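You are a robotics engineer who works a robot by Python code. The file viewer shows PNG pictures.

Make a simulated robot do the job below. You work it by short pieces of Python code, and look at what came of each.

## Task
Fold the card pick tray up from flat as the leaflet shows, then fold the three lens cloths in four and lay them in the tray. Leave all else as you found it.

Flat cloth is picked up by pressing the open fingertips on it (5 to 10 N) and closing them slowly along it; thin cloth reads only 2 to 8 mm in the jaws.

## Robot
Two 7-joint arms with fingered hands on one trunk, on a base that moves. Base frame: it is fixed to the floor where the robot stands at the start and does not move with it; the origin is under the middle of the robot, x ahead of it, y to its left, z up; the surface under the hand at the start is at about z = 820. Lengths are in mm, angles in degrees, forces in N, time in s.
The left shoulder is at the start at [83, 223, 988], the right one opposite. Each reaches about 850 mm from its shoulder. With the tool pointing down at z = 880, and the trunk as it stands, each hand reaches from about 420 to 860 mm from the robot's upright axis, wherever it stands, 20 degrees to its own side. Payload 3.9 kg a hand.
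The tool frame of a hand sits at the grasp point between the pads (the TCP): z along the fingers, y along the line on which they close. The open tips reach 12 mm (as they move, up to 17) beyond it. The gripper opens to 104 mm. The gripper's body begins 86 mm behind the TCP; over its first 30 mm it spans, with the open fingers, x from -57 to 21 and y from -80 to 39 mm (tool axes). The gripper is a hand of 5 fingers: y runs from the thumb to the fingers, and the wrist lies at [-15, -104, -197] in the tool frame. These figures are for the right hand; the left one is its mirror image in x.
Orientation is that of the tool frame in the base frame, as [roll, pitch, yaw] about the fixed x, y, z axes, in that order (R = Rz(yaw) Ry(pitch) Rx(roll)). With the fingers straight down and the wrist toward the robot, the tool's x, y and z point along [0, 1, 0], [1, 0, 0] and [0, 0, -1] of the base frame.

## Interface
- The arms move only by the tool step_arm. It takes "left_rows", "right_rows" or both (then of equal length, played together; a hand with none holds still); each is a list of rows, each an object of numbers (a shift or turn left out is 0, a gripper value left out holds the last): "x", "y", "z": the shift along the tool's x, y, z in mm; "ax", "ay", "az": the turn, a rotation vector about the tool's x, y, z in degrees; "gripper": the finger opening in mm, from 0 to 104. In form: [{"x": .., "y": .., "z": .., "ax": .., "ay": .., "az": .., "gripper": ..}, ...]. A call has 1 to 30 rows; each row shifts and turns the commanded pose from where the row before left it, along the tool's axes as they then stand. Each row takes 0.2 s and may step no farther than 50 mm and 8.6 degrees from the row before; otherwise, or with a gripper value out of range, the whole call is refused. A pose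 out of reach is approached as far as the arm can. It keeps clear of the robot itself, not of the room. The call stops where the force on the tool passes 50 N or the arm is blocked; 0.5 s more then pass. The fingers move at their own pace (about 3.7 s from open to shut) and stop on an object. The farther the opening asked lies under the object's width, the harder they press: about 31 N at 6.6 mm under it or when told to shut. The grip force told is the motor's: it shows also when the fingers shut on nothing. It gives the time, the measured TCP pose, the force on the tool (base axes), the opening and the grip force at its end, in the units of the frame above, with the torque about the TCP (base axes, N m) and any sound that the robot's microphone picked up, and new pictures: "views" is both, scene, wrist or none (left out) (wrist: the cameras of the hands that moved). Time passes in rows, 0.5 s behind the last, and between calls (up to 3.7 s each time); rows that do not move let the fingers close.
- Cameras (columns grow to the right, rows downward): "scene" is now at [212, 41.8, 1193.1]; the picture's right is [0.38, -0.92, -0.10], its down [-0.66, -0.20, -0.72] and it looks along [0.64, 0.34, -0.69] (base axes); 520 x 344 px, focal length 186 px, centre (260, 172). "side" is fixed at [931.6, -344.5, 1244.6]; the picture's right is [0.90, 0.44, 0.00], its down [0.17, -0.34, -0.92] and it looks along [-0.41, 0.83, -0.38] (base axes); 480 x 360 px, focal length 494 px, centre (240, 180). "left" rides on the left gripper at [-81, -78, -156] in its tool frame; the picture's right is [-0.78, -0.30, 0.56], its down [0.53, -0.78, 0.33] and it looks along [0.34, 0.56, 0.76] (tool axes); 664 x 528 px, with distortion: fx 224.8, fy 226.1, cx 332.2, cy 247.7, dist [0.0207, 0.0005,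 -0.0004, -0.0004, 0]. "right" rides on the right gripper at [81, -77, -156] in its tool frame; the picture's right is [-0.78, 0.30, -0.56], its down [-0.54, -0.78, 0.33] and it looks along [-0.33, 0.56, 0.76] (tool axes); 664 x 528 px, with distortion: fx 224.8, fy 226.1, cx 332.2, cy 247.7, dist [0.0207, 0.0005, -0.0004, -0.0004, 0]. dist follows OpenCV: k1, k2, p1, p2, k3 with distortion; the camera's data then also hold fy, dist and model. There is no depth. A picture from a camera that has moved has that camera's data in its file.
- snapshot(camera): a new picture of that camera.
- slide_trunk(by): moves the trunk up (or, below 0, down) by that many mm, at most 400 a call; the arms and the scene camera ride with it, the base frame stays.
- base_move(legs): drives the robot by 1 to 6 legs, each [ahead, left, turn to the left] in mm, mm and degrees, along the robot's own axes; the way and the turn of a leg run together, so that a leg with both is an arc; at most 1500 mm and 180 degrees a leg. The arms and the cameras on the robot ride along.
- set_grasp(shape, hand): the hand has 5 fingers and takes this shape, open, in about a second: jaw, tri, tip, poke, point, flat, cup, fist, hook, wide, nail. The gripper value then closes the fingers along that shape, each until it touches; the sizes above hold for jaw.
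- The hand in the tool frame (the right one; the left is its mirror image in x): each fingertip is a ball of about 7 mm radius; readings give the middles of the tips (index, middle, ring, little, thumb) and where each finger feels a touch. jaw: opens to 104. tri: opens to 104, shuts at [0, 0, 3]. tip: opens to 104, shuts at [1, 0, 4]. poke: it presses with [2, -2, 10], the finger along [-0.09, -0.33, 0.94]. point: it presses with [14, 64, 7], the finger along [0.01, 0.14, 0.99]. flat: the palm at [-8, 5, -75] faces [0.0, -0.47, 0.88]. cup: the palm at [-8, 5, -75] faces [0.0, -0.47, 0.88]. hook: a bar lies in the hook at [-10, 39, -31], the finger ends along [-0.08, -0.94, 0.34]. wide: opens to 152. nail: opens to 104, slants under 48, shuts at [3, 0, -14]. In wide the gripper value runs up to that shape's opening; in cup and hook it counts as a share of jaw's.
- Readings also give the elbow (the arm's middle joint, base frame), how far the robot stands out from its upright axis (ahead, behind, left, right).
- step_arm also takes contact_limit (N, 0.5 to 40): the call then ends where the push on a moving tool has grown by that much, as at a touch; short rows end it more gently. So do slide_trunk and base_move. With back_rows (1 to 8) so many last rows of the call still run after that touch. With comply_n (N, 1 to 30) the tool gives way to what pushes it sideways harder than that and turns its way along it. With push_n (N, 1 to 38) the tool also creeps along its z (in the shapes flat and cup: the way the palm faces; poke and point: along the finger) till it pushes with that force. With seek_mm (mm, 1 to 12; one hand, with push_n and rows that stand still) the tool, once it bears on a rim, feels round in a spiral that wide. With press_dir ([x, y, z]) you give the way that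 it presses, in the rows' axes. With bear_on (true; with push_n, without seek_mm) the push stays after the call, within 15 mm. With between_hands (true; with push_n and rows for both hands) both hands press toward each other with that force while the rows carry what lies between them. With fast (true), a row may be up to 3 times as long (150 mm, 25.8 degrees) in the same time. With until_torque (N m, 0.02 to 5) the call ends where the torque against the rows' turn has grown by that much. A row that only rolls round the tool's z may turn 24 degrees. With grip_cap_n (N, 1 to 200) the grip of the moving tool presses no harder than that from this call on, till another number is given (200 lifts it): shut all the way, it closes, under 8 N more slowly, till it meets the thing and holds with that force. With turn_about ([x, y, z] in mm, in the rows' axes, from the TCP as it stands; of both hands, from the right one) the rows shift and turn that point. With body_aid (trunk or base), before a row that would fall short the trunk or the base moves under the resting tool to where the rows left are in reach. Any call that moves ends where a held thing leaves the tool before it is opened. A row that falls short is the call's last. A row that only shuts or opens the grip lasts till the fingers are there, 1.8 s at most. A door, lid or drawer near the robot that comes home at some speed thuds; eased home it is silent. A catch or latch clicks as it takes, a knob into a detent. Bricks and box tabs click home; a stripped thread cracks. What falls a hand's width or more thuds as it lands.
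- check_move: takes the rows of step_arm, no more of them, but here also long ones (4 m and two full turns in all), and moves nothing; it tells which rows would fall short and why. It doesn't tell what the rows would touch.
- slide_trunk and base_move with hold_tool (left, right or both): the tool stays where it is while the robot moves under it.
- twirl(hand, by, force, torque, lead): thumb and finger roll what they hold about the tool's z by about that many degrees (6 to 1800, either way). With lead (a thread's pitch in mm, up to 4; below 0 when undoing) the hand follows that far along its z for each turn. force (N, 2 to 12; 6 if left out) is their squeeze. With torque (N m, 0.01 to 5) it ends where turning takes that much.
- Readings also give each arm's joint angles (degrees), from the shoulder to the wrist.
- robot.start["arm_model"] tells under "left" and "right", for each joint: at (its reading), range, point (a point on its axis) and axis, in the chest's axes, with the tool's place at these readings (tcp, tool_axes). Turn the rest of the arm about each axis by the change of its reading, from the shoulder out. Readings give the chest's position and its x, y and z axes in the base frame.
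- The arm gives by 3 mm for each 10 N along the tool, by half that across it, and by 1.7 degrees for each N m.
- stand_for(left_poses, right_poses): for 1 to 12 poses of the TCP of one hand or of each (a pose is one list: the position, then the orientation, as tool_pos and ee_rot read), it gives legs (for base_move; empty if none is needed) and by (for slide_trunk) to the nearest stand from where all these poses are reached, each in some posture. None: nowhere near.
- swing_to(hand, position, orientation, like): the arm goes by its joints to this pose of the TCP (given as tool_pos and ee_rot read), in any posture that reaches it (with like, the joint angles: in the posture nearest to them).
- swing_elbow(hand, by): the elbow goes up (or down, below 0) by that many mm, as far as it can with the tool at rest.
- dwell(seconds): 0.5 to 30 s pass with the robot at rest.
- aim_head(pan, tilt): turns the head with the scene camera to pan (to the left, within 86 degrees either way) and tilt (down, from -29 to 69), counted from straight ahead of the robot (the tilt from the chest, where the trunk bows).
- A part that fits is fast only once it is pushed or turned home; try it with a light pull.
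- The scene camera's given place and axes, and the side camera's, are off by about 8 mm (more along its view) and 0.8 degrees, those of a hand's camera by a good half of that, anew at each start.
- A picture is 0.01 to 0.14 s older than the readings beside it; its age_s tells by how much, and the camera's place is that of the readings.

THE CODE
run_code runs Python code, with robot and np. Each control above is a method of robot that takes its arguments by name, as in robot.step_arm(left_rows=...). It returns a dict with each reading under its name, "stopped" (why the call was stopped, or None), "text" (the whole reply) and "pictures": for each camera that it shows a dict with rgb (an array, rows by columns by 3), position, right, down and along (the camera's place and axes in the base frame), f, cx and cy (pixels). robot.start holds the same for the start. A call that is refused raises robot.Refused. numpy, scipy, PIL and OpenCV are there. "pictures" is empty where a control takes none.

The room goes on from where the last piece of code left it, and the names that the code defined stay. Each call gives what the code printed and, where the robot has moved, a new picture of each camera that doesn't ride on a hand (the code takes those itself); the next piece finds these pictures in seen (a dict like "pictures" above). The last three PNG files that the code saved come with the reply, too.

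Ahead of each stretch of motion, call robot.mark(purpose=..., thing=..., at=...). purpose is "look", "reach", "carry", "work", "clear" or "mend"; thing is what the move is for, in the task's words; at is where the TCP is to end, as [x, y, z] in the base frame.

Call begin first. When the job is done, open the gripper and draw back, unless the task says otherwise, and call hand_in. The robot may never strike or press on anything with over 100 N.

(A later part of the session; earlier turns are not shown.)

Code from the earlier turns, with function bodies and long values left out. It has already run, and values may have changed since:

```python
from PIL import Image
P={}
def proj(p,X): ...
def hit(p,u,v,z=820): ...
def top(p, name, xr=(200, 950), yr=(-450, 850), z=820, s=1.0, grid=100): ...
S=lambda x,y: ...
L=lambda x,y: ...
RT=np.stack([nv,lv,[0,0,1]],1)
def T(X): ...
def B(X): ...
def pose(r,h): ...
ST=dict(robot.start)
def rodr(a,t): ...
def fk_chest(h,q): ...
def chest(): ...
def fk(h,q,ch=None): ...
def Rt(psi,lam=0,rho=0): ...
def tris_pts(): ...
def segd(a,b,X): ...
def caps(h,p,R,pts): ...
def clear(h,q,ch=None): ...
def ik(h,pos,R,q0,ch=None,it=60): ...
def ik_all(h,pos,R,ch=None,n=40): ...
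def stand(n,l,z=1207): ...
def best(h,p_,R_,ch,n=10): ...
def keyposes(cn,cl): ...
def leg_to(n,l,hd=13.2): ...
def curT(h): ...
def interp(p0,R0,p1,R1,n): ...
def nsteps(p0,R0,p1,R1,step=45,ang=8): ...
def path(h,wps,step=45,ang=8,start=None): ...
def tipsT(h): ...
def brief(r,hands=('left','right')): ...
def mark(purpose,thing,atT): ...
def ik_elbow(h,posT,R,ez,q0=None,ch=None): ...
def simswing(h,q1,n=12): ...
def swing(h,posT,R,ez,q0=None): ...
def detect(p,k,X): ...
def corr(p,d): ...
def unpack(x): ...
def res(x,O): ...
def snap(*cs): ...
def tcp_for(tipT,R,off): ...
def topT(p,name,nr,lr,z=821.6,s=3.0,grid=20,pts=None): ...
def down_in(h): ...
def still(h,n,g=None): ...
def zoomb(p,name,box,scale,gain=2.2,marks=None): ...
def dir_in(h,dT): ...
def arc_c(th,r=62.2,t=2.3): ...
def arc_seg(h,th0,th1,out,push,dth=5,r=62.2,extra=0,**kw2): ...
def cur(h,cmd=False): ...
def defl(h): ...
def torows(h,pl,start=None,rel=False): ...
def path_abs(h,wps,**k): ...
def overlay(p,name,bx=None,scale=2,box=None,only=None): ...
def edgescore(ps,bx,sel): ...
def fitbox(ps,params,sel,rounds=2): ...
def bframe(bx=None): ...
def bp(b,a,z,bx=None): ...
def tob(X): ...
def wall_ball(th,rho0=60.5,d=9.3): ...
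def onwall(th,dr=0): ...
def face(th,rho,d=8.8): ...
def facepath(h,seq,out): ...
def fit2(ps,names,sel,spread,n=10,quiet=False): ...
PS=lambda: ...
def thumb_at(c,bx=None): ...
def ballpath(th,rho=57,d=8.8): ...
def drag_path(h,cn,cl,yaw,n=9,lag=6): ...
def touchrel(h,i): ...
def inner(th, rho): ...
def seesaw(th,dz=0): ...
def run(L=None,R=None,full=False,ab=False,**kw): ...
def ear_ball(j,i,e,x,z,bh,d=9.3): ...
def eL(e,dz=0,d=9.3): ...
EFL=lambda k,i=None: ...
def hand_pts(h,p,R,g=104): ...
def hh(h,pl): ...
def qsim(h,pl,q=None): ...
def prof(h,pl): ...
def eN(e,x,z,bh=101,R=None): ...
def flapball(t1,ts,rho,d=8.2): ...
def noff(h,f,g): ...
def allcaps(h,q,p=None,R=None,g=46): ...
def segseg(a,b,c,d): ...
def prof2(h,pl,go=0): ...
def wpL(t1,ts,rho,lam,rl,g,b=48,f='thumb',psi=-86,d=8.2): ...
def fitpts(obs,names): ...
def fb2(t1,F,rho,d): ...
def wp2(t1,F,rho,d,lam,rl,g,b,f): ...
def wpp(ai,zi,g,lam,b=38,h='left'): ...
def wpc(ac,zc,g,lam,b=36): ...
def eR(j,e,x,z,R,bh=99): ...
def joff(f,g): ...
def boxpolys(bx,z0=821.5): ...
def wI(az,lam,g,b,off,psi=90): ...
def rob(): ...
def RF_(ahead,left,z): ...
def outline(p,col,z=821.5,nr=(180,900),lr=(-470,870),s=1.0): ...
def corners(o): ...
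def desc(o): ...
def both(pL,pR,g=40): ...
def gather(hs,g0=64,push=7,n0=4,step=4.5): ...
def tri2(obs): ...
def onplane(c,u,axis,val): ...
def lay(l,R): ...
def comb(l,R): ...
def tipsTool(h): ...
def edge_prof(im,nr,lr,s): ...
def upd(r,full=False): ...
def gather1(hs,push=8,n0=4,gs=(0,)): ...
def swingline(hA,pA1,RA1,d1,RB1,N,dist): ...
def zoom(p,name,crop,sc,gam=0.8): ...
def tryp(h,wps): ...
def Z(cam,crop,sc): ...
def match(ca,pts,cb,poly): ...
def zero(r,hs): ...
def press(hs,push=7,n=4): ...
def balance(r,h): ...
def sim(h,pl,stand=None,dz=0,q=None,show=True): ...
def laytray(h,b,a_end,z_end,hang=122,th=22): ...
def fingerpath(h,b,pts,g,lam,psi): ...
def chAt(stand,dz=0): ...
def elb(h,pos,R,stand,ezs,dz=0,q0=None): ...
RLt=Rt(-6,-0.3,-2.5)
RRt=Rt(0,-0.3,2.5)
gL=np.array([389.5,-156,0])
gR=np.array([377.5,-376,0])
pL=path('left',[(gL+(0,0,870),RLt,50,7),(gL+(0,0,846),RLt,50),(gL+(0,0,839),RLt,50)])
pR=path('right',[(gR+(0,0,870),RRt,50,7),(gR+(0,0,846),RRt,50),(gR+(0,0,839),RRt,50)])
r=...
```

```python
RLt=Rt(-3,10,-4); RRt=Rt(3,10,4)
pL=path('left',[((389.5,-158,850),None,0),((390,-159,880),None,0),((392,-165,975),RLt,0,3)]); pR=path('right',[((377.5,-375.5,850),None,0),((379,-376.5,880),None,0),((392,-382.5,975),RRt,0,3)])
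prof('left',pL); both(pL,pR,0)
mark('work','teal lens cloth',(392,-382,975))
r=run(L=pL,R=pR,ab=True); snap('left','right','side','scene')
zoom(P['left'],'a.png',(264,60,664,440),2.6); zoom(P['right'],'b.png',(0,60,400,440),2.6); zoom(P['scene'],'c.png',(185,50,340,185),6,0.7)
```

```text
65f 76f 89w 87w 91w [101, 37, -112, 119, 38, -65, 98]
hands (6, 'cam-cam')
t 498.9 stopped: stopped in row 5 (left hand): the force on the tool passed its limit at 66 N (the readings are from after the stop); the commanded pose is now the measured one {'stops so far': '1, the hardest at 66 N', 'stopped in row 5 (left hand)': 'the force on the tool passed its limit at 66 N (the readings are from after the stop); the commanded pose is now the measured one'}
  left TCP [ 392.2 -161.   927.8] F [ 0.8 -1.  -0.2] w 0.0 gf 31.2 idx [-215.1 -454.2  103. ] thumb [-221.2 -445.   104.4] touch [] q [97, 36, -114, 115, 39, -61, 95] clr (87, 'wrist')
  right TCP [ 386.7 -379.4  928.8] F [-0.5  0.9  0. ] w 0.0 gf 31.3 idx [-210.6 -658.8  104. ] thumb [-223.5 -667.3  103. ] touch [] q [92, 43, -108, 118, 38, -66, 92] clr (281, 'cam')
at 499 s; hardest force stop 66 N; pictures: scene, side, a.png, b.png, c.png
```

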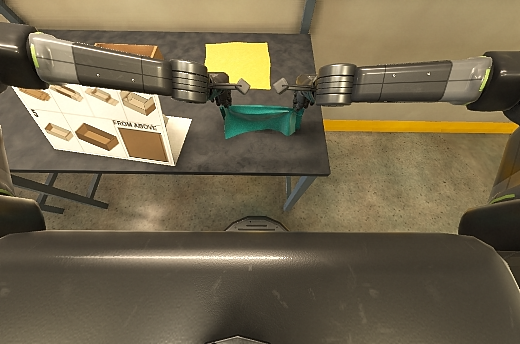

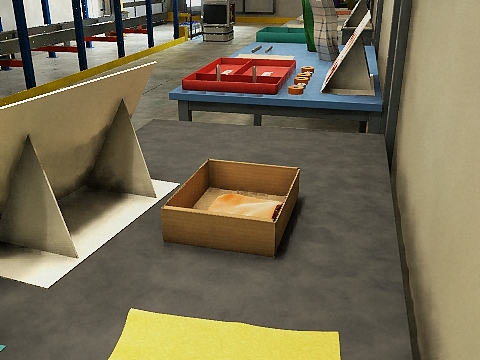

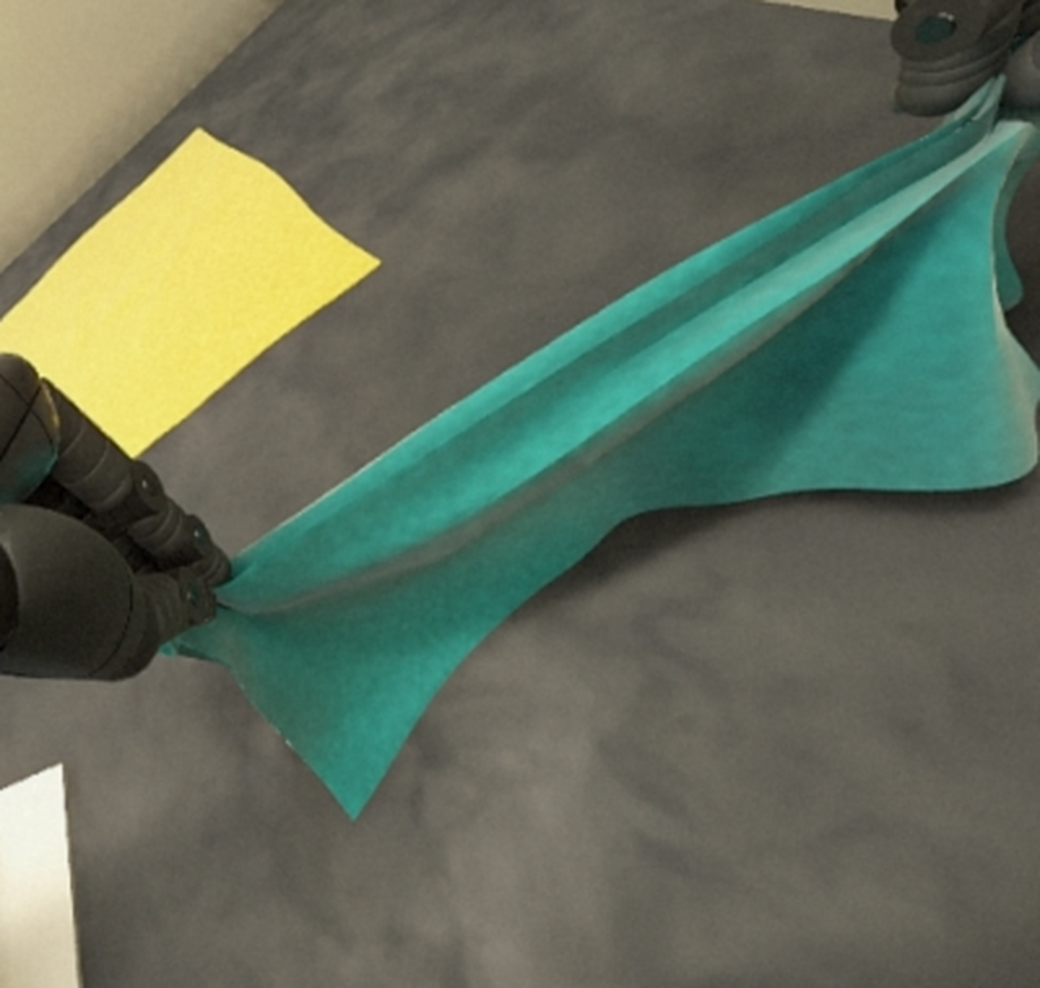

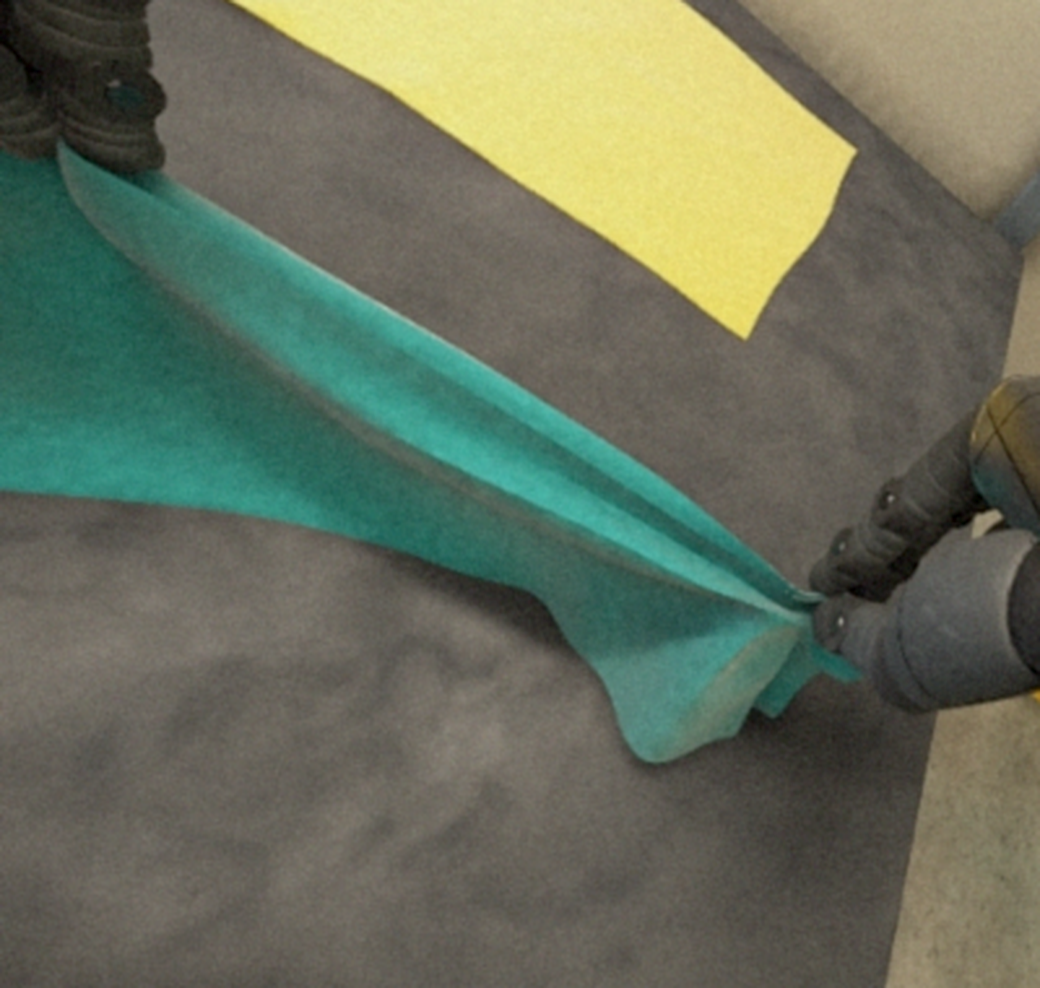

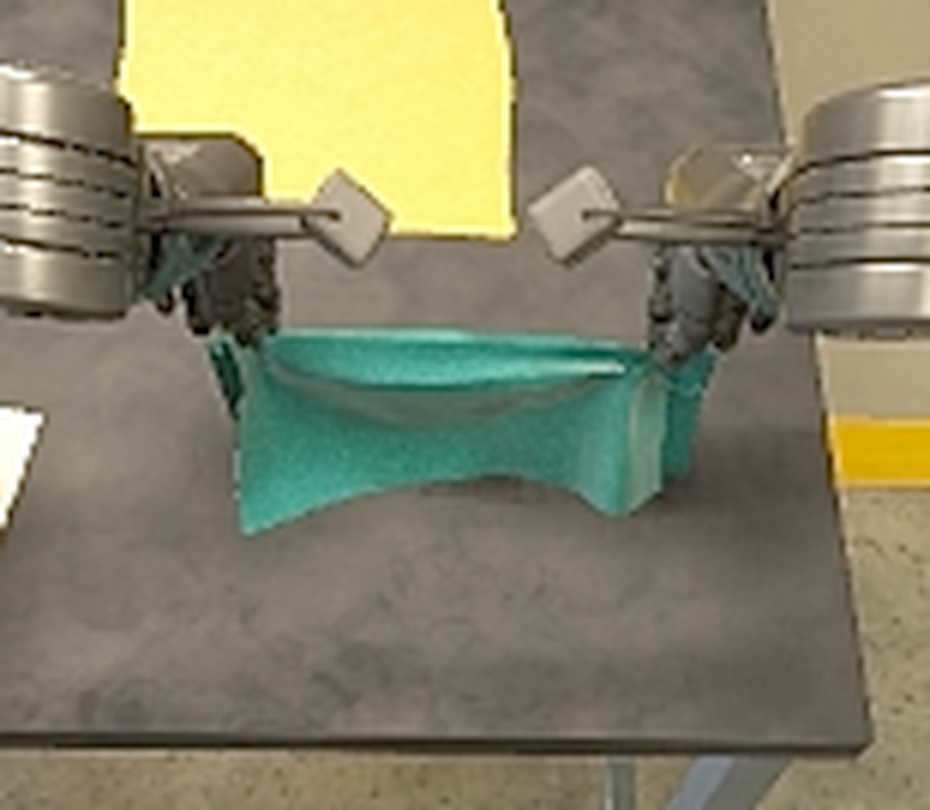

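```python
print(r['text'][:1500])
zoom(P['left'],'a.png',(560,40,664,260),5.5,0.6); zoom(P['right'],'b.png',(220,240,380,380),7,0.6); zoom(P['left'],'c.png',(290,230,440,390),7,0.6)
for q in[(374,-10,1082),(222,20,821),(413,-15,821)]: print(proj(P['scene'],B(q)[None]))
```

```text
time: 498.9
left_tool_pos: [418.6, -67.2, 927.8]
left_ee_rot: [174.9, 3.3, 98.4]
left_wrist_force: [1.0, -0.8, -0.2]
left_moment: [-0.02, 0.09, -0.02]
left_width: 0.0
left_finger_force: 31.2
left_shape: jaw
left_fingertips: [[-6.7, 3.1, 4.0], [13.2, 4.0, 5.8], [27.2, -1.7, 1.3], [43.4, 1.7, -11.6], [2.1, -3.2, 1.5]]
left_joint angles: [96.8, 36.0, -114.4, 114.8, 39.1, -61.2, 95.2]
left_elbow: [156.0, 187.0, 1225.0]
right_tool_pos: [463.1, -281.1, 928.8]
right_ee_rot: [175.3, -3.4, 104.9]
right_wrist_force: [-0.7, 0.8, 0.0]
right_moment: [0.04, -0.09, 0.0]
right_width: 0.0
right_finger_force: 31.3
right_shape: jaw
right_fingertips: [[6.3, 4.0, 4.0], [-9.2, 4.2, 3.4], [-27.6, 0.2, 0.3], [-43.6, 2.4, -12.0], [-1.4, -9.5, 3.5]]
right_joint angles: [91.8, 42.9, -108.2, 117.9, 37.9, -65.6, 91.9]
right_elbow: [330.0, -628.0, 1203.0]
left joints allow a turn about the tool's z of: [50.0, -110.0]
right joints allow a turn about the tool's z of: [100.0, -50.0]
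trunk travel left (down, up): [-321.0, 70.0]
robot x, y, heading: [-33.0, -271.6, 13.7]
stands out: [530.0, 350.0, 470.0, 500.0]
chest position: [-54.3, -275.7, 1206.3]
chest axes: [[0.9719, 0.2345, -0.0217], [-0.2346, 0.9721, -0.0001], [0.0211, 0.0052, 0.9998]]
head pan, tilt: [0.0, 66.0]
stops so far: 1, the hardest at 66 N
stopped in row 5 (left hand): the force on the tool passed its limit at 66 N (the readings are from after the stop); the commanded pose is now the measured one
[[155.76741959  60.34074121]]
[[175.82568585 164.71860625]]
[[193.96736575 118.41936968]]
at 499 s; pictures: a.png, b.png, c.png
```

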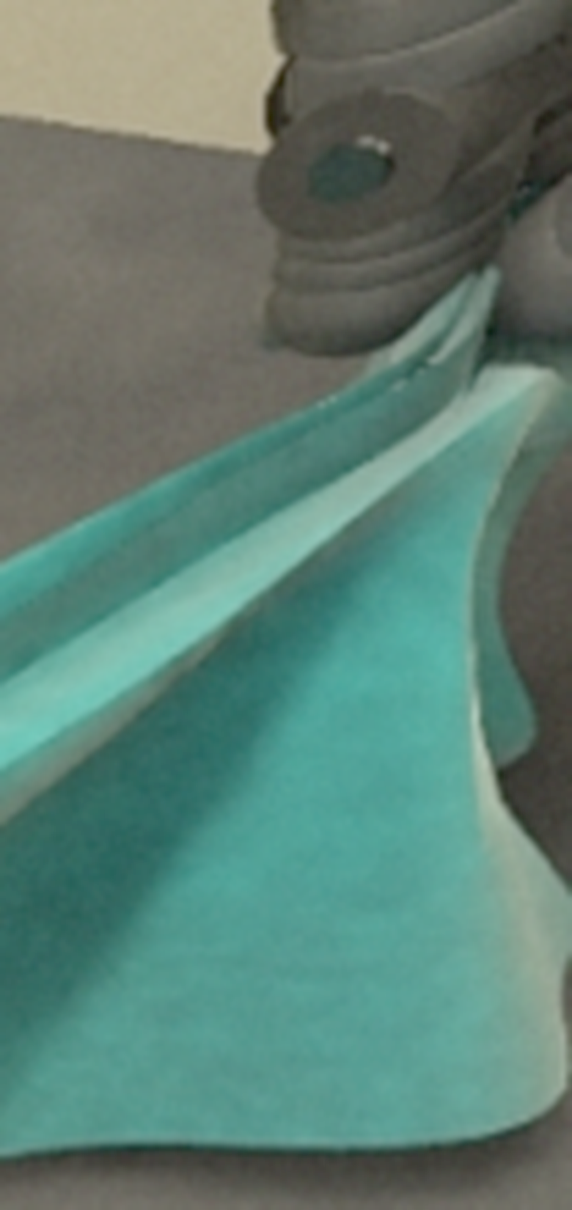

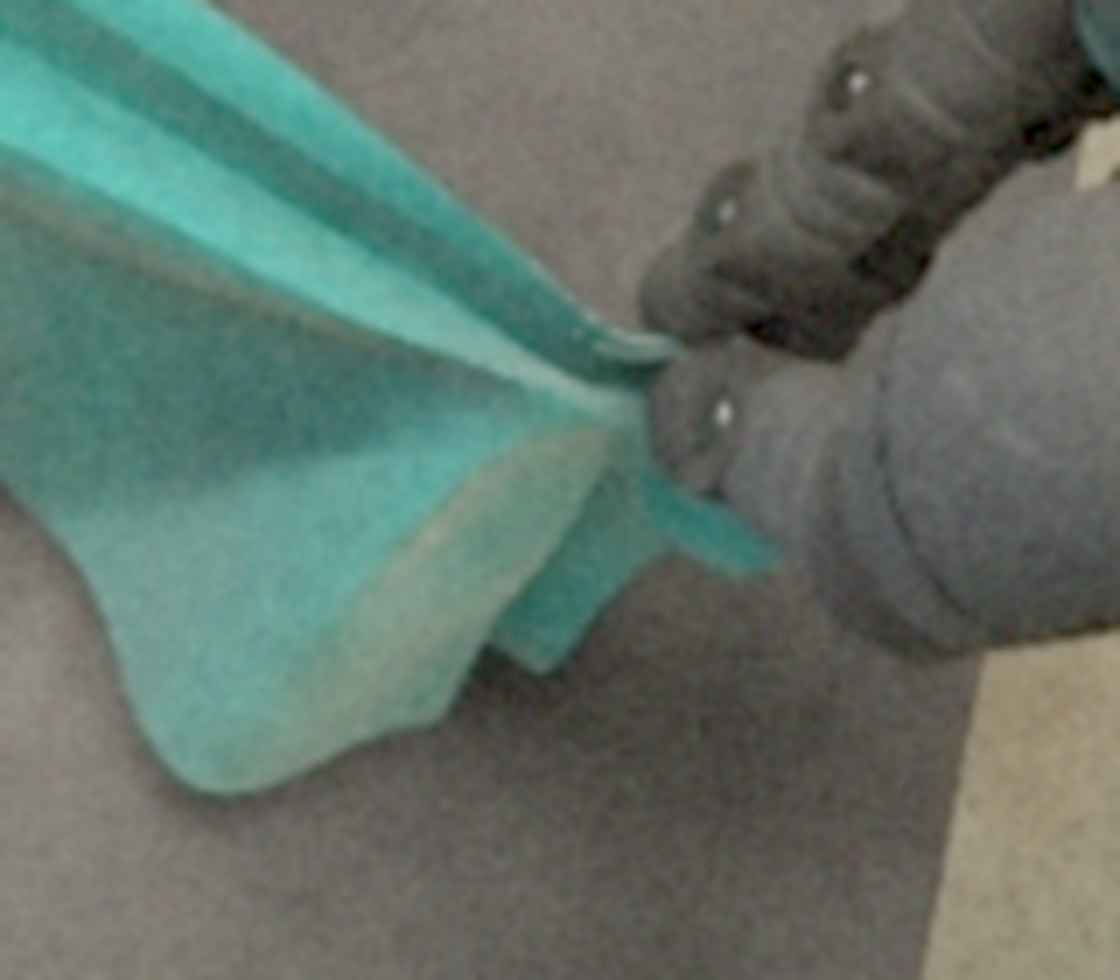

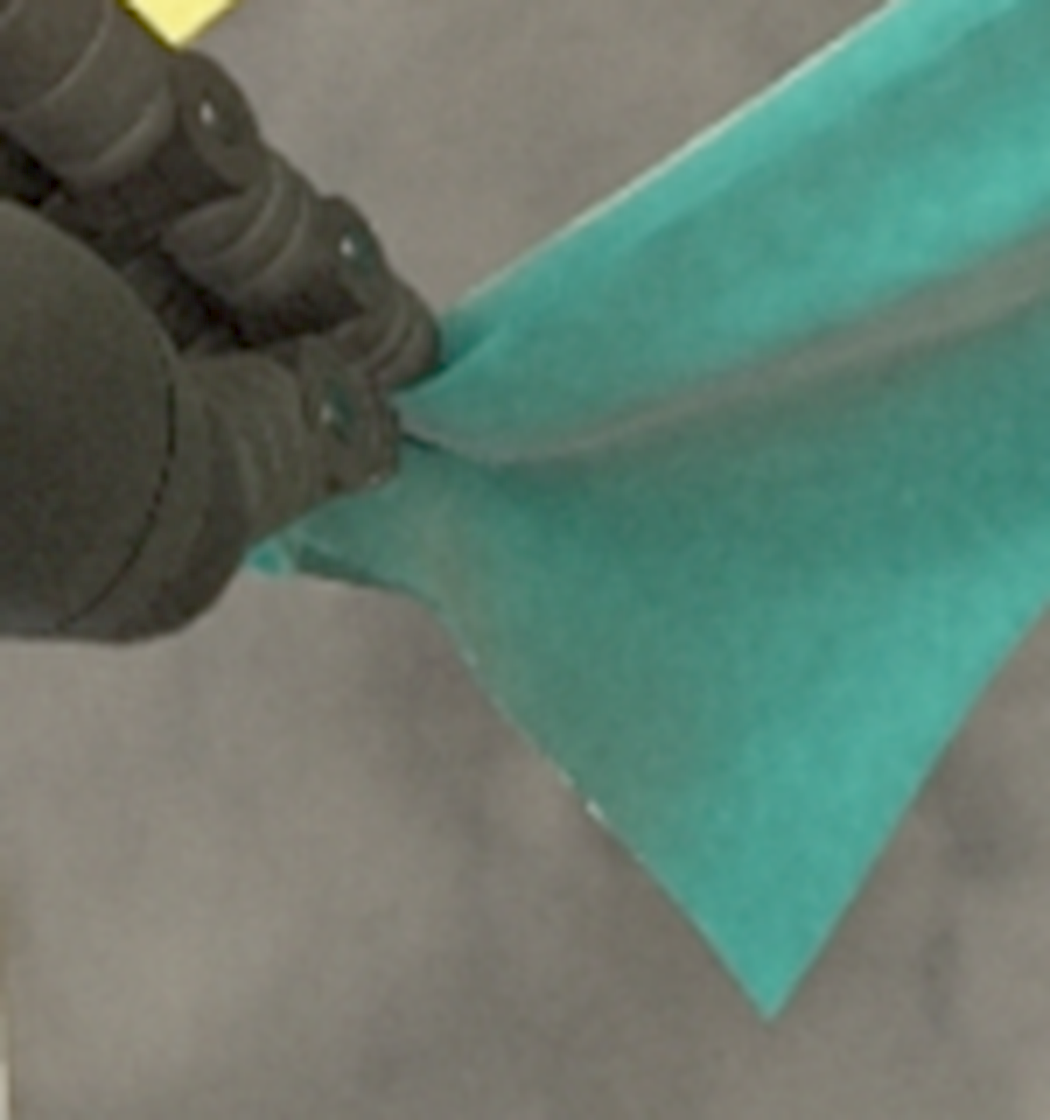

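```python
import inspect
snap('scene','side','left','right')
a=Image.fromarray(P['scene']['rgb']).resize((1040,688),Image.LANCZOS); a.save('a.png')
Image.fromarray(np.hstack([P['left']['rgb'],P['right']['rgb']])).save('b.png')
Image.fromarray(P['side']['rgb']).resize((960,720),Image.LANCZOS).save('c.png')
for h in('left','right'):
    print(h,curT(h),ST[h+'_wrist_force'],ST[h+'_width'],ST[h+'_finger_force'],ST[h+'_joint angles'],T(ST[h+'_elbow']) if h+'_elbow' in ST else None)
print([k for k in ST.keys()])
```

```text
left [ 392.2 -161.   927.8] [1.0, -0.8, -0.2] 0.0 31.2 [96.8, 36.0, -114.4, 114.8, 39.1, -61.2, 95.2] [ 194.6  146.4 1225. ]
right [ 386.7 -379.4  928.8] [-0.7, 0.8, 0.0] 0.0 31.3 [91.8, 42.9, -108.2, 117.9, 37.9, -65.6, 91.9] [ 177.9 -686.8 1203. ]
['stopped', 'text', 'time', 'left_tool_pos', 'left_ee_rot', 'left_wrist_force', 'left_moment', 'left_width', 'left_finger_force', 'left_shape', 'left_fingertips', 'left_joint angles', 'left_elbow', 'right_tool_pos', 'right_ee_rot', 'right_wrist_force', 'right_moment', 'right_width', 'right_finger_force', 'right_shape', 'right_fingertips', 'right_joint angles', 'right_elbow', 'trunk travel left (down, up)', 'robot x, y, heading', 'stands out', 'chest position', 'chest axes', 'head pan, tilt', 'pictures', 'arm_model', 'left_mean force', 'right_mean force', "left joints allow a turn about the tool's z of", 'left_still pressing with', 'left_touch', "right joints allow a turn about the tool's z of", 'stopped in row 7 (right hand)', 'right_touch', 'right_still pressing with', 'stopped in row 9 (left hand)', 'heard', 'stopped in row 9 (right hand)', 'stopped in row 2 (right hand)', 'stopped in row 11 (right hand)', 'stopped in row 10 (right hand)', 'left hand out of reach, approached as far as the arm can', 'right hand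 out of reach, approached as far as the arm can', 'stops so far', 'stopped in row 5 (left hand)']
at 500 s; pictures: a.png, b.png, c.png
```

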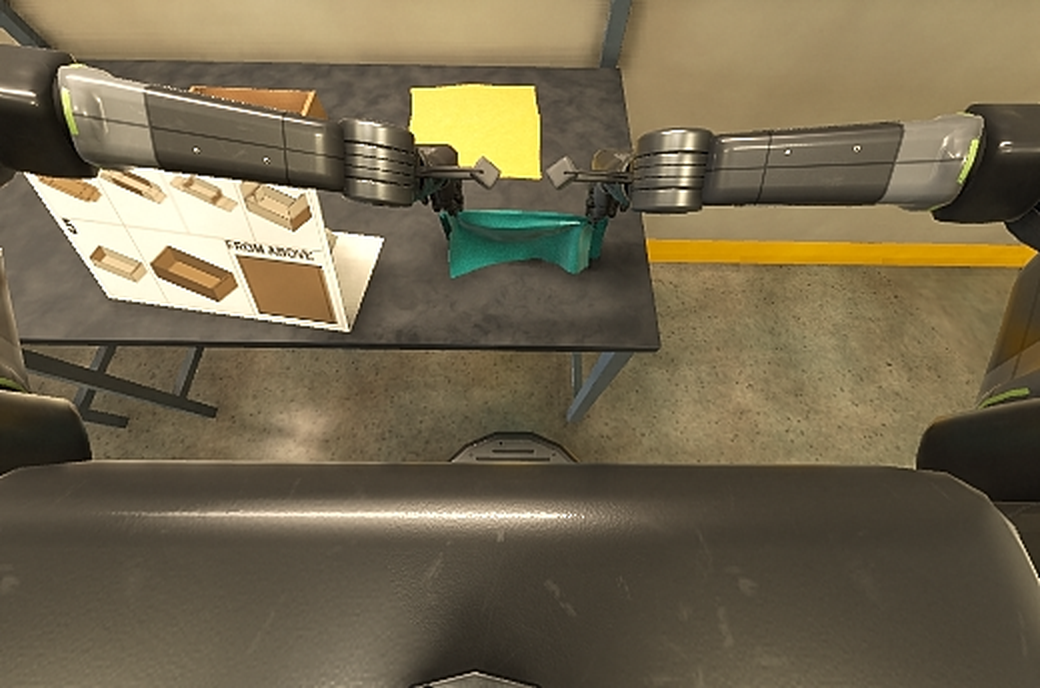

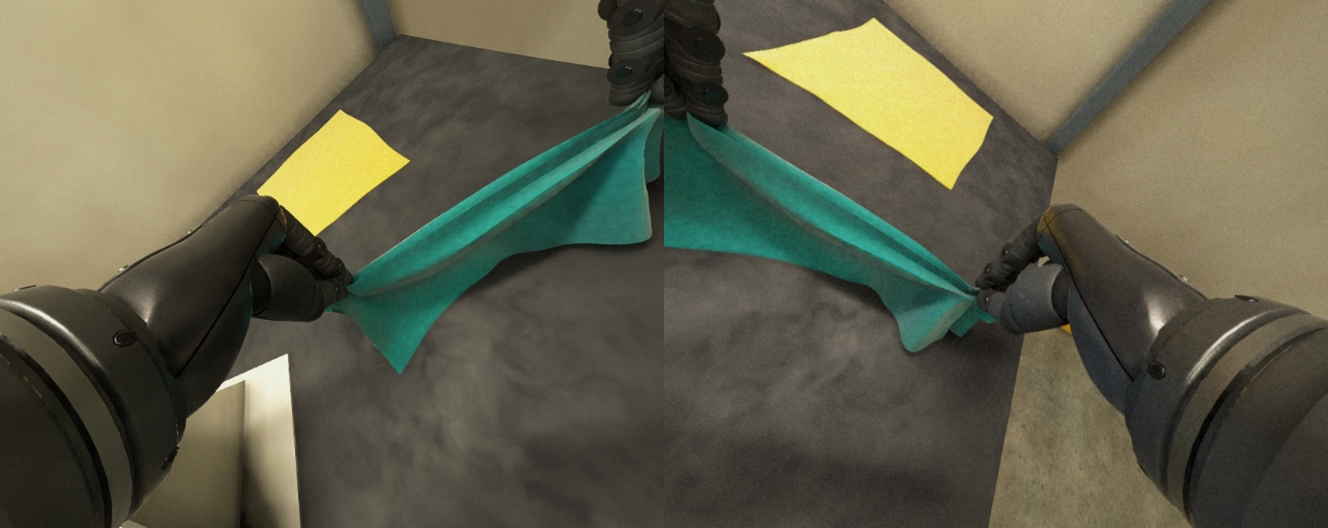

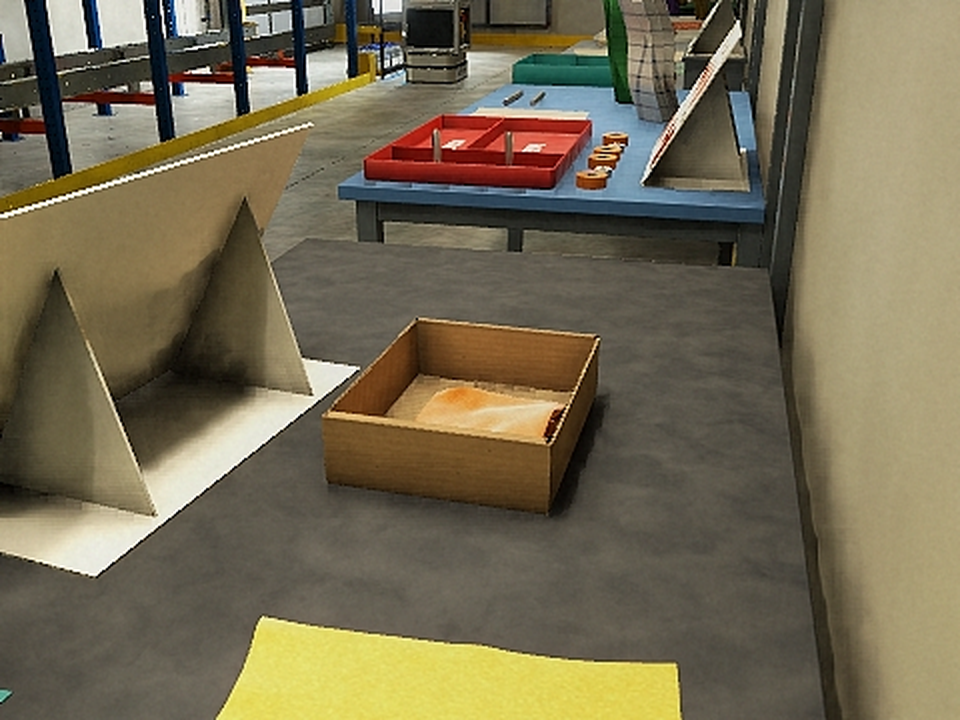

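```python
def angs(h):
    R=RT.T@cur(h)[1]; y=R[:,1]; z=R[:,2]
    psi=np.degrees(np.arctan2(y[1],y[0])); lam=np.degrees(np.arcsin(y[2])); 
    return round(psi,1),round(lam,1),np.round(z,3)
print(angs('left'),angs('right'))
pL=path('left',[([412,-163,968],Rt(-3,8,-2.5),0)],step=15); pR=path('right',[([410,-378,968],Rt(3,8,2.5),0)],step=15)
prof('left',pL); prof('right',pR); both(pL,pR,0)
print(robot.check_move(left_rows=torows('left',pL),right_rows=torows('right',pR))['text'][:300])
print(np.round(RT.T@Rt(-3,8,-2.5),3)); print(np.round(RT.T@cur('left')[1],3)); print(np.round(RT.T@cur('right')[1],3))
print(T(P['left']['position']),T(P['right']['position']))
```

```text
(np.float64(-4.5), np.float64(5.1), array([ 0.084, -0.065, -0.994])) (np.float64(1.4), np.float64(4.7), array([ 0.08 ,  0.062, -0.995]))
84w 84w 84w [101, 35, -112, 114, 42, -64, 94]
280c 280c 280c 280c [96, 43, -107, 116, 41, -65, 88]
hands (6, 'cam-cam')
Traceback (most recent call last):
  File "code236", line 8, in <module>
    print(robot.check_move(left_rows=torows('left',pL),right_rows=torows('right',pR))['text'][:300])
          ~~~~~~~~~~~~~~~~^^^^^^^^^^^^^^^^^^^^^^^^^^^^^^^^^^^^^^^^^^^^^^^^^^^^^^^^^^^
Refused: give rows for one hand, or as many for the one as for the other
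at 500 s; pictures: none, as the robot has not moved
```

```python
def camgap(pl,Rl,pr,Rr): return np.linalg.norm((pl+Rl@[-81,-78,-156])-(pr+Rr@[81,-77,-156]))
print(T(P['left']['position']),T(P['right']['position']),camgap(*cur('left'),*cur('right')))
for ps,rh in((3,2.5),(3,4),(3,-4),(-3,4),(0,0),(3,-2.5),(6,4),(6,6)):
    print(ps,rh,round(camgap(B([412,-163,968]),Rt(-ps,8,-rh),B([412,-378,968]),Rt(ps,8,rh))))
print(np.round(RT.T@Rt(-3,8,-4),3)); print(np.round(RT.T@cur('left')[1],3)); print(np.round(RT.T@cur('right')[1],3))
print(ST['text'][:1500])
```

```text
[ 295.4 -221.5 1076.7] [ 292.2 -315.4 1085.3] 84.70159574709771
3 2.5 77
3 4 86
3 -4 42
-3 4 65
0 0 53
3 -2.5 50
6 4 97
6 6 108
[[ 0.062  0.989  0.135]
 [ 0.996 -0.052 -0.077]
 [-0.069  0.139 -0.988]]
[[ 0.084  0.993  0.084]
 [ 0.995 -0.078 -0.065]
 [-0.058  0.089 -0.994]]
[[-0.03   0.996  0.08 ]
 [ 0.998  0.025  0.062]
 [ 0.059  0.082 -0.995]]
time: 498.9
left_tool_pos: [418.6, -67.2, 927.8]
left_ee_rot: [174.9, 3.3, 98.4]
left_wrist_force: [1.0, -0.8, -0.2]
left_moment: [-0.02, 0.09, -0.02]
left_width: 0.0
left_finger_force: 31.2
left_shape: jaw
left_fingertips: [[-6.7, 3.1, 4.0], [13.2, 4.0, 5.8], [27.2, -1.7, 1.3], [43.4, 1.7, -11.6], [2.1, -3.2, 1.5]]
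left_joint angles: [96.8, 36.0, -114.4, 114.8, 39.1, -61.2, 95.2]
left_elbow: [156.0, 187.0, 1225.0]
right_tool_pos: [463.1, -281.1, 928.8]
right_ee_rot: [175.3, -3.4, 104.9]
right_wrist_force: [-0.7, 0.8, 0.0]
right_moment: [0.04, -0.09, 0.0]
right_width: 0.0
right_finger_force: 31.3
right_shape: jaw
right_fingertips: [[6.3, 4.0, 4.0], [-9.2, 4.2, 3.4], [-27.6, 0.2, 0.3], [-43.6, 2.4, -12.0], [-1.4, -9.5, 3.5]]
right_joint angles: [91.8, 42.9, -108.2, 117.9, 37.9, -65.6, 91.9]
right_elbow: [330.0, -628.0, 1203.0]
left joints allow a turn about the tool's z of: [50.0, -110.0]
right joints allow a turn about the tool's z of: [100.0, -50.0]
trunk travel left (down, up): [-321.0, 70.0]
robot x, y, heading: [-33.0, -271.6, 13.7]
stands out: [530.0, 350.0, 470.0, 500.0]
chest position: [-54.3, -275.7, 1206.3]
chest axes: [[0.9719, 0.2345, -0.0217], [-0.2346, 0.9721, -0.0001], [0.0211, 0.0052, 0.9998]]
head pan, tilt: [0.0, 66.0]
stops so far: 1, the hardest at 66 N
stopped in row 5 (left hand): the force on the tool passed its limit at 66 N (the readings are from after the stop); the commanded pose is now the measured one
at 500 s; pictures: none, as the robot has not moved
```

```python
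mark('work','teal lens cloth: first fold',[412,-163,966])
pL=path('left',[([412,-163,966],Rt(-3.5,8,-4),None,4)],step=15); pR=path('right',[([410,-379,966],Rt(3,8,4),None,4)],step=15)
r=run(L=pL,R=pR,contact_limit=20)
snap('scene','left','right')
zoom(P['scene'],'a.png',(190,60,350,180),6)
Image.fromarray(np.hstack([P['left']['rgb'],P['right']['rgb']])).save('b.png')
```

```text
t 502.3 stopped: None {'stops so far': '1, the hardest at 66 N'}
  left TCP [ 411.2 -163.5  965.8] F [ 0.5 -0.2  0. ] w 0.0 gf 30.2 idx [-195.6 -455.8  141.2] thumb [-202.  -446.8  142.2] touch [] q [100, 36, -112, 114, 42, -62, 93] clr (82, 'wrist')
  right TCP [ 408.7 -380.1  965.2] F [-0.3  0.2 -0.3] w 0.0 gf 30.3 idx [-188.6 -658.3  140.7] thumb [-201.1 -667.3  138.8] touch [] q [94, 44, -106, 117, 40, -64, 88] clr (286, 'cam')
at 502 s; pictures: scene, side, a.png, b.png
```

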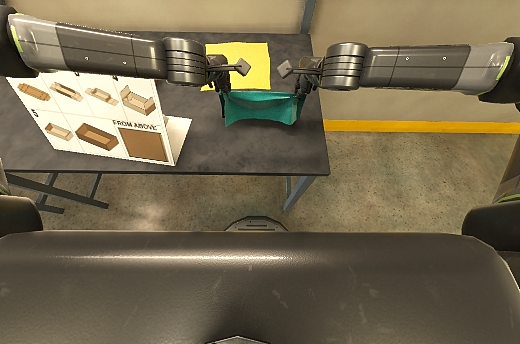

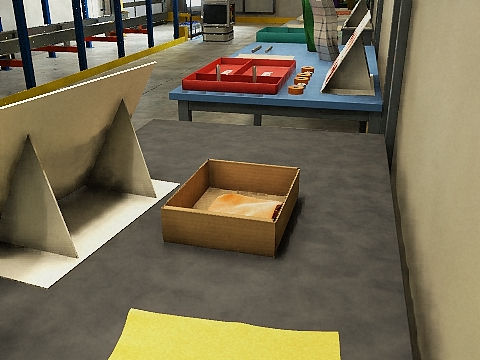

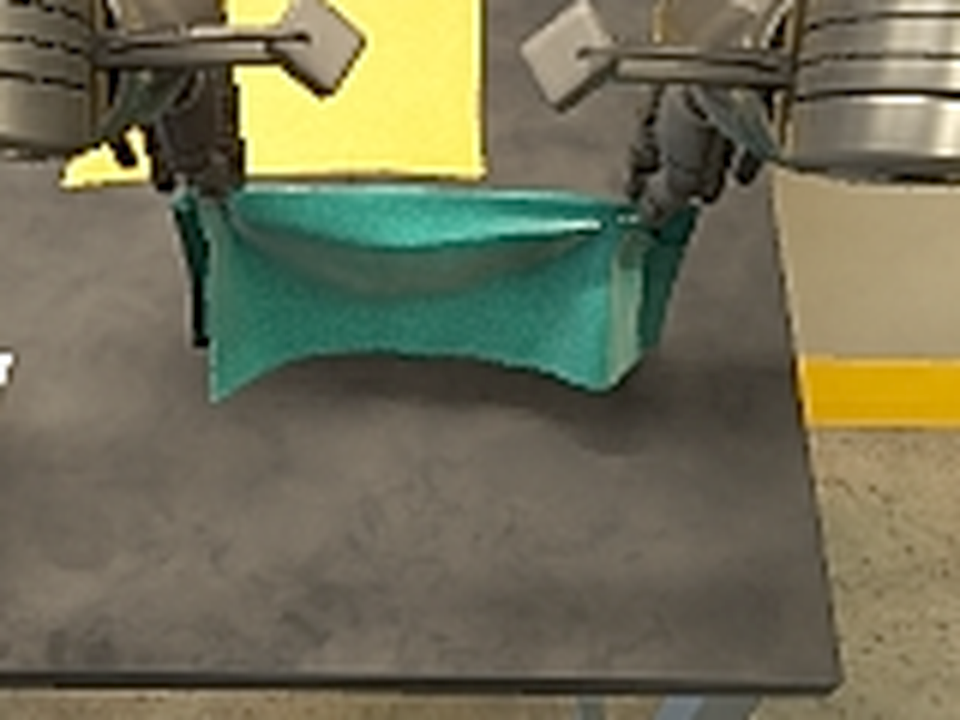

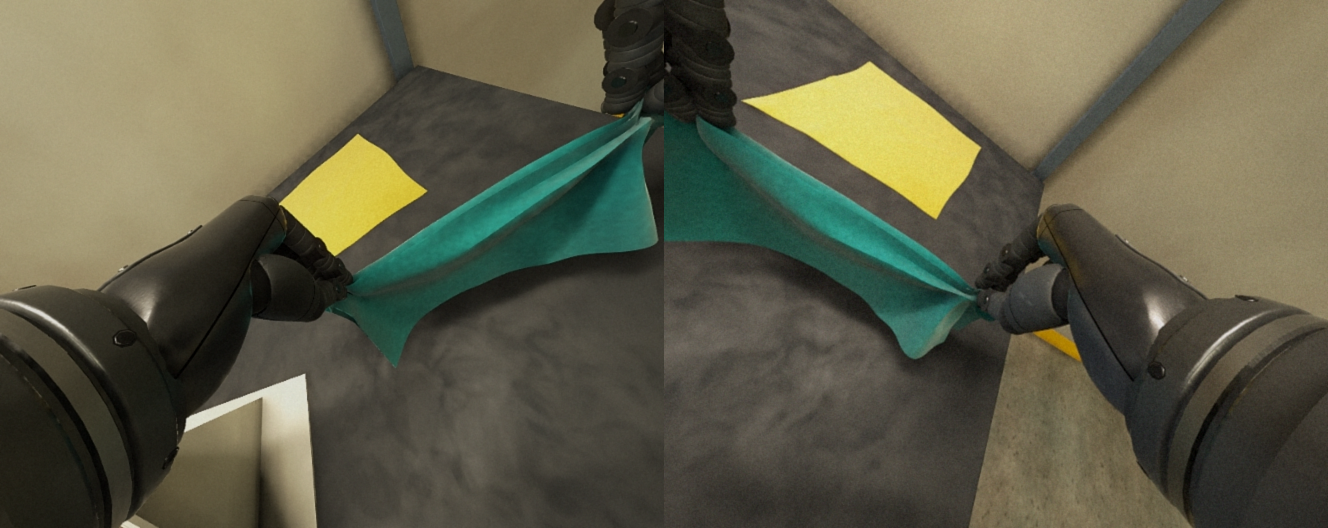

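```python
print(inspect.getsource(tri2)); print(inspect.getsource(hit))
zs=Z('scene',(190,60,350,180),6)
print(tri2(zs(214,403),('left',(395,367))))
print(tri2(zs(612,390),('right',(246,358))))
print(tri2(zs(612,390),('left',(657,243))))
zoom(P['left'],'a.png',(300,60,664,400),3,0.6); zoom(P['right'],'b.png',(0,60,364,400),3,0.6)
```

```text
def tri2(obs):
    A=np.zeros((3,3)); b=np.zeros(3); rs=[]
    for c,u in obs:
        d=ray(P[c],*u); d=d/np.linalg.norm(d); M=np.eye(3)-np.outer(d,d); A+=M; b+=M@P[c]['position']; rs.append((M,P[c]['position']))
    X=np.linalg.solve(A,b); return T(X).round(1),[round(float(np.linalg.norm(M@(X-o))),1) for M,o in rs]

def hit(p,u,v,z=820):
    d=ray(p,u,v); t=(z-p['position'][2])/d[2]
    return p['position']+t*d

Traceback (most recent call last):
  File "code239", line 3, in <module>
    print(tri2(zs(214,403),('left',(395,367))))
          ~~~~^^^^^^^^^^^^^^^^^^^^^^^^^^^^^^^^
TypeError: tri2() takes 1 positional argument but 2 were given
at 502 s; pictures: none, as the robot has not moved
```

```python
print(tri2([zs(214,403),('left',(395,367))]))
print(tri2([zs(612,390),('right',(246,358))]))
print(tri2([zs(612,390),('left',(657,243))]))
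zoom(P['left'],'a.png',(300,60,664,400),3,0.6); zoom(P['right'],'b.png',(0,60,364,400),3,0.6)
```

```text
(array([ 370.2, -139.2,  828.7]), [3.6, 3.6])
(array([ 358.3, -368.8,  862.9]), [1.8, 1.8])
(array([ 359.2, -371.7,  863.7]), [1.5, 1.5])
at 502 s; pictures: a.png, b.png
```

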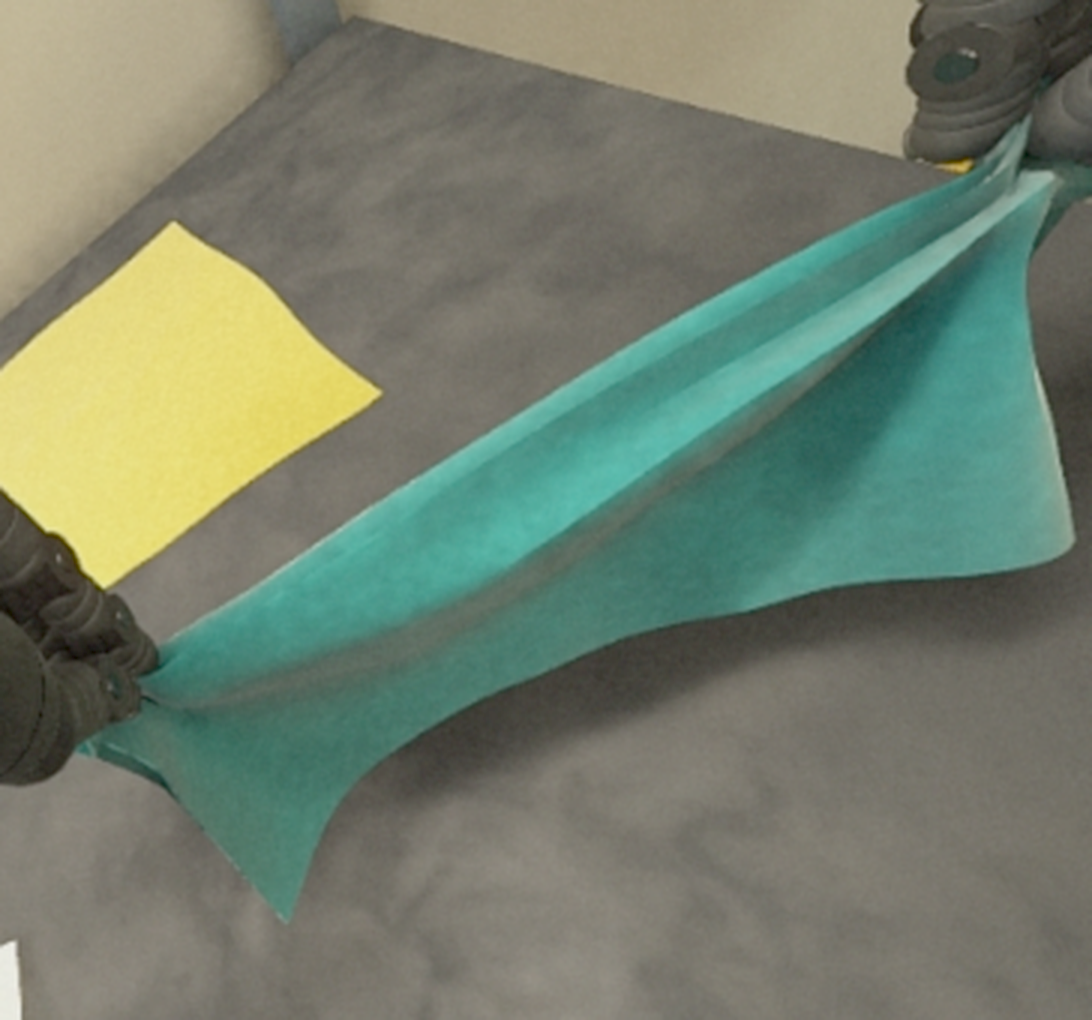

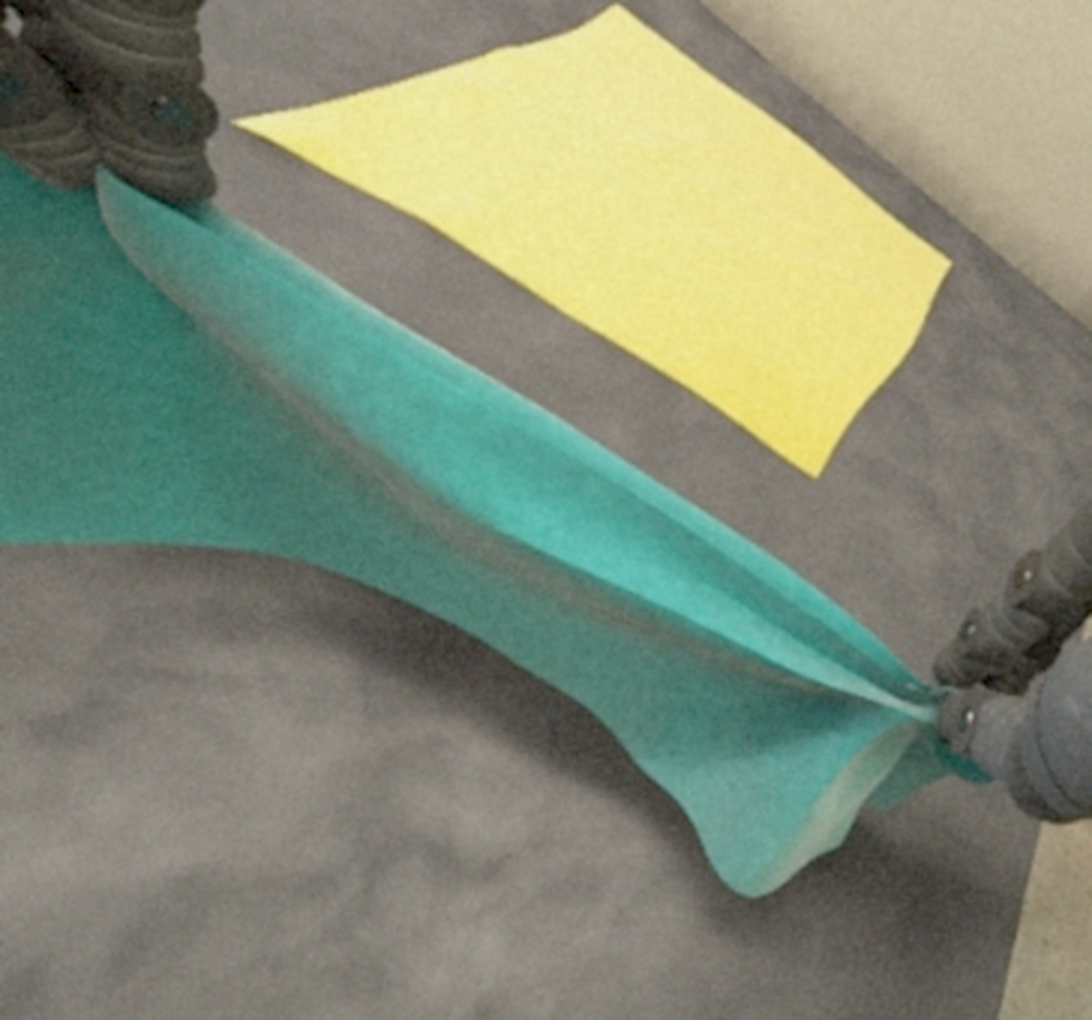

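```python
W=[(445,972,9),(472,968,11),(462,950,14),(432,927,17),(397,904,21),(360,882,25),(325,862,28),(298,847,31),(282,840,32)]
pL=[(B([n,-163,z]),Rt(-3.5,lam,-4),None) for n,z,lam in W]; pR=[(B([n-2,-380,z]),Rt(3,lam,4),None) for n,z,lam in W]
prof('left',pL); prof('right',pR); both(pL,pR,0)
print([round(camgap(a[0],a[1],b[0],b[1])) for a,b in zip(pL,pR)])
print(robot.check_move(left_rows=torows('left',pL),right_rows=torows('right',pR))['text'][:400])
for h,pl in(('left',pL),('right',pR)):
    p,R,_=pl[-1]; print(np.round([T(p+R@np.array(t)) for t in ST[h+'_fingertips']],1))
```

```text
76w 74f 70f 83f 93w 102w 110p 114p 116p [67, 34, -126, 127, -26, -93, 119]
281c 277c 278c 286c 302c 312c 321c 330c 335c [60, 44, -120, 129, -32, -87, 114]
hands (19, 'cam-cam')
[89, 90, 90, 91, 92, 93, 94, 94, 95]
every row is in reach
left fingertips at the last pose, as now bent (base frame): [[318.0, -101.0, 838.0], [317.0, -81.0, 836.0], [308.0, -68.0, 837.0], [302.0, -52.0, 848.0], [310.0, -93.0, 836.0]]
right fingertips at the last pose, as now bent (base frame): [[364.0, -298.0, 839.0], [368.0, -312.0, 838.0], [369.0, -332.0, 838.0], [369.0, -348.0, 849.0], [355.0, -308.0, 833.0]]
[[ 286.1 -170.2  838.7]
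 [ 289.7 -150.7  836.4]
 [ 283.9 -136.   836.4]
 [ 281.6 -118.8  848.1]
 [ 280.3 -160.9  836.9]]
[[ 284.9 -373.2  839.1]
 [ 286.2 -388.6  838.8]
 [ 282.8 -407.4  838.2]
 [ 279.6 -424.4  848.8]
 [ 273.9 -381.5  831.9]]
at 502 s; pictures: scene, side
```

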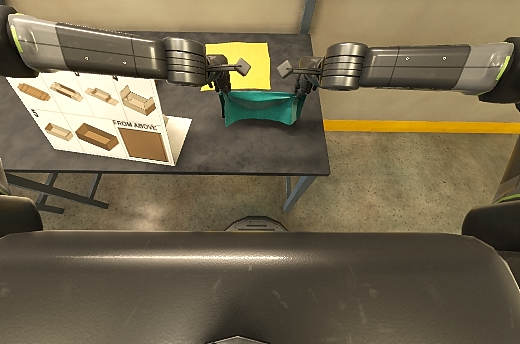

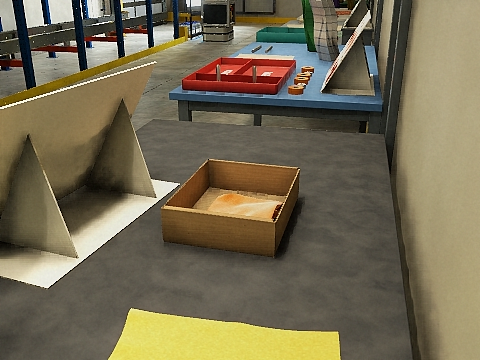

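```python
mark('work','teal lens cloth: first fold',[282,-163,841])
W=[(445,972,9),(472,968,11),(462,950,14),(432,927,17),(397,904,21),(360,882,25),(325,862,28),(298,848,31),(282,841,32)]
pL=path('left',[([n,-163,z],Rt(-3.5,lam,-4),None,2) for n,z,lam in W]); pR=path('right',[([n-2,-380,z+1],Rt(3,lam,4),None,2) for n,z,lam in W])
r=run(L=pL,R=pR)
snap('scene','left','right')
zoom(P['scene'],'a.png',(190,80,350,200),6)
Image.fromarray(np.hstack([P['left']['rgb'],P['right']['rgb']])).save('b.png')
```

```text
t 507.1 stopped: None {'stops so far': '1, the hardest at 66 N'}
  left TCP [ 282.3 -163.4  840.4] F [-0.2  0.   0.3] w 0.0 gf 31.4 idx [-324.1 -461.5   16.9] thumb [-329.7 -452.1   15.8] touch [] q [64, 36, -124, 126, -27, -92, 116] clr (116, 'palm')
  right TCP [ 280.8 -379.8  841.7] F [-0.3  0.5  0.3] w 0.0 gf 31.2 idx [-314.3 -663.8   18.1] thumb [-324.8 -671.    13.3] touch [] q [60, 44, -119, 129, -31, -87, 114] clr (334, 'cam')
at 507 s; pictures: scene, side, a.png, b.png
```

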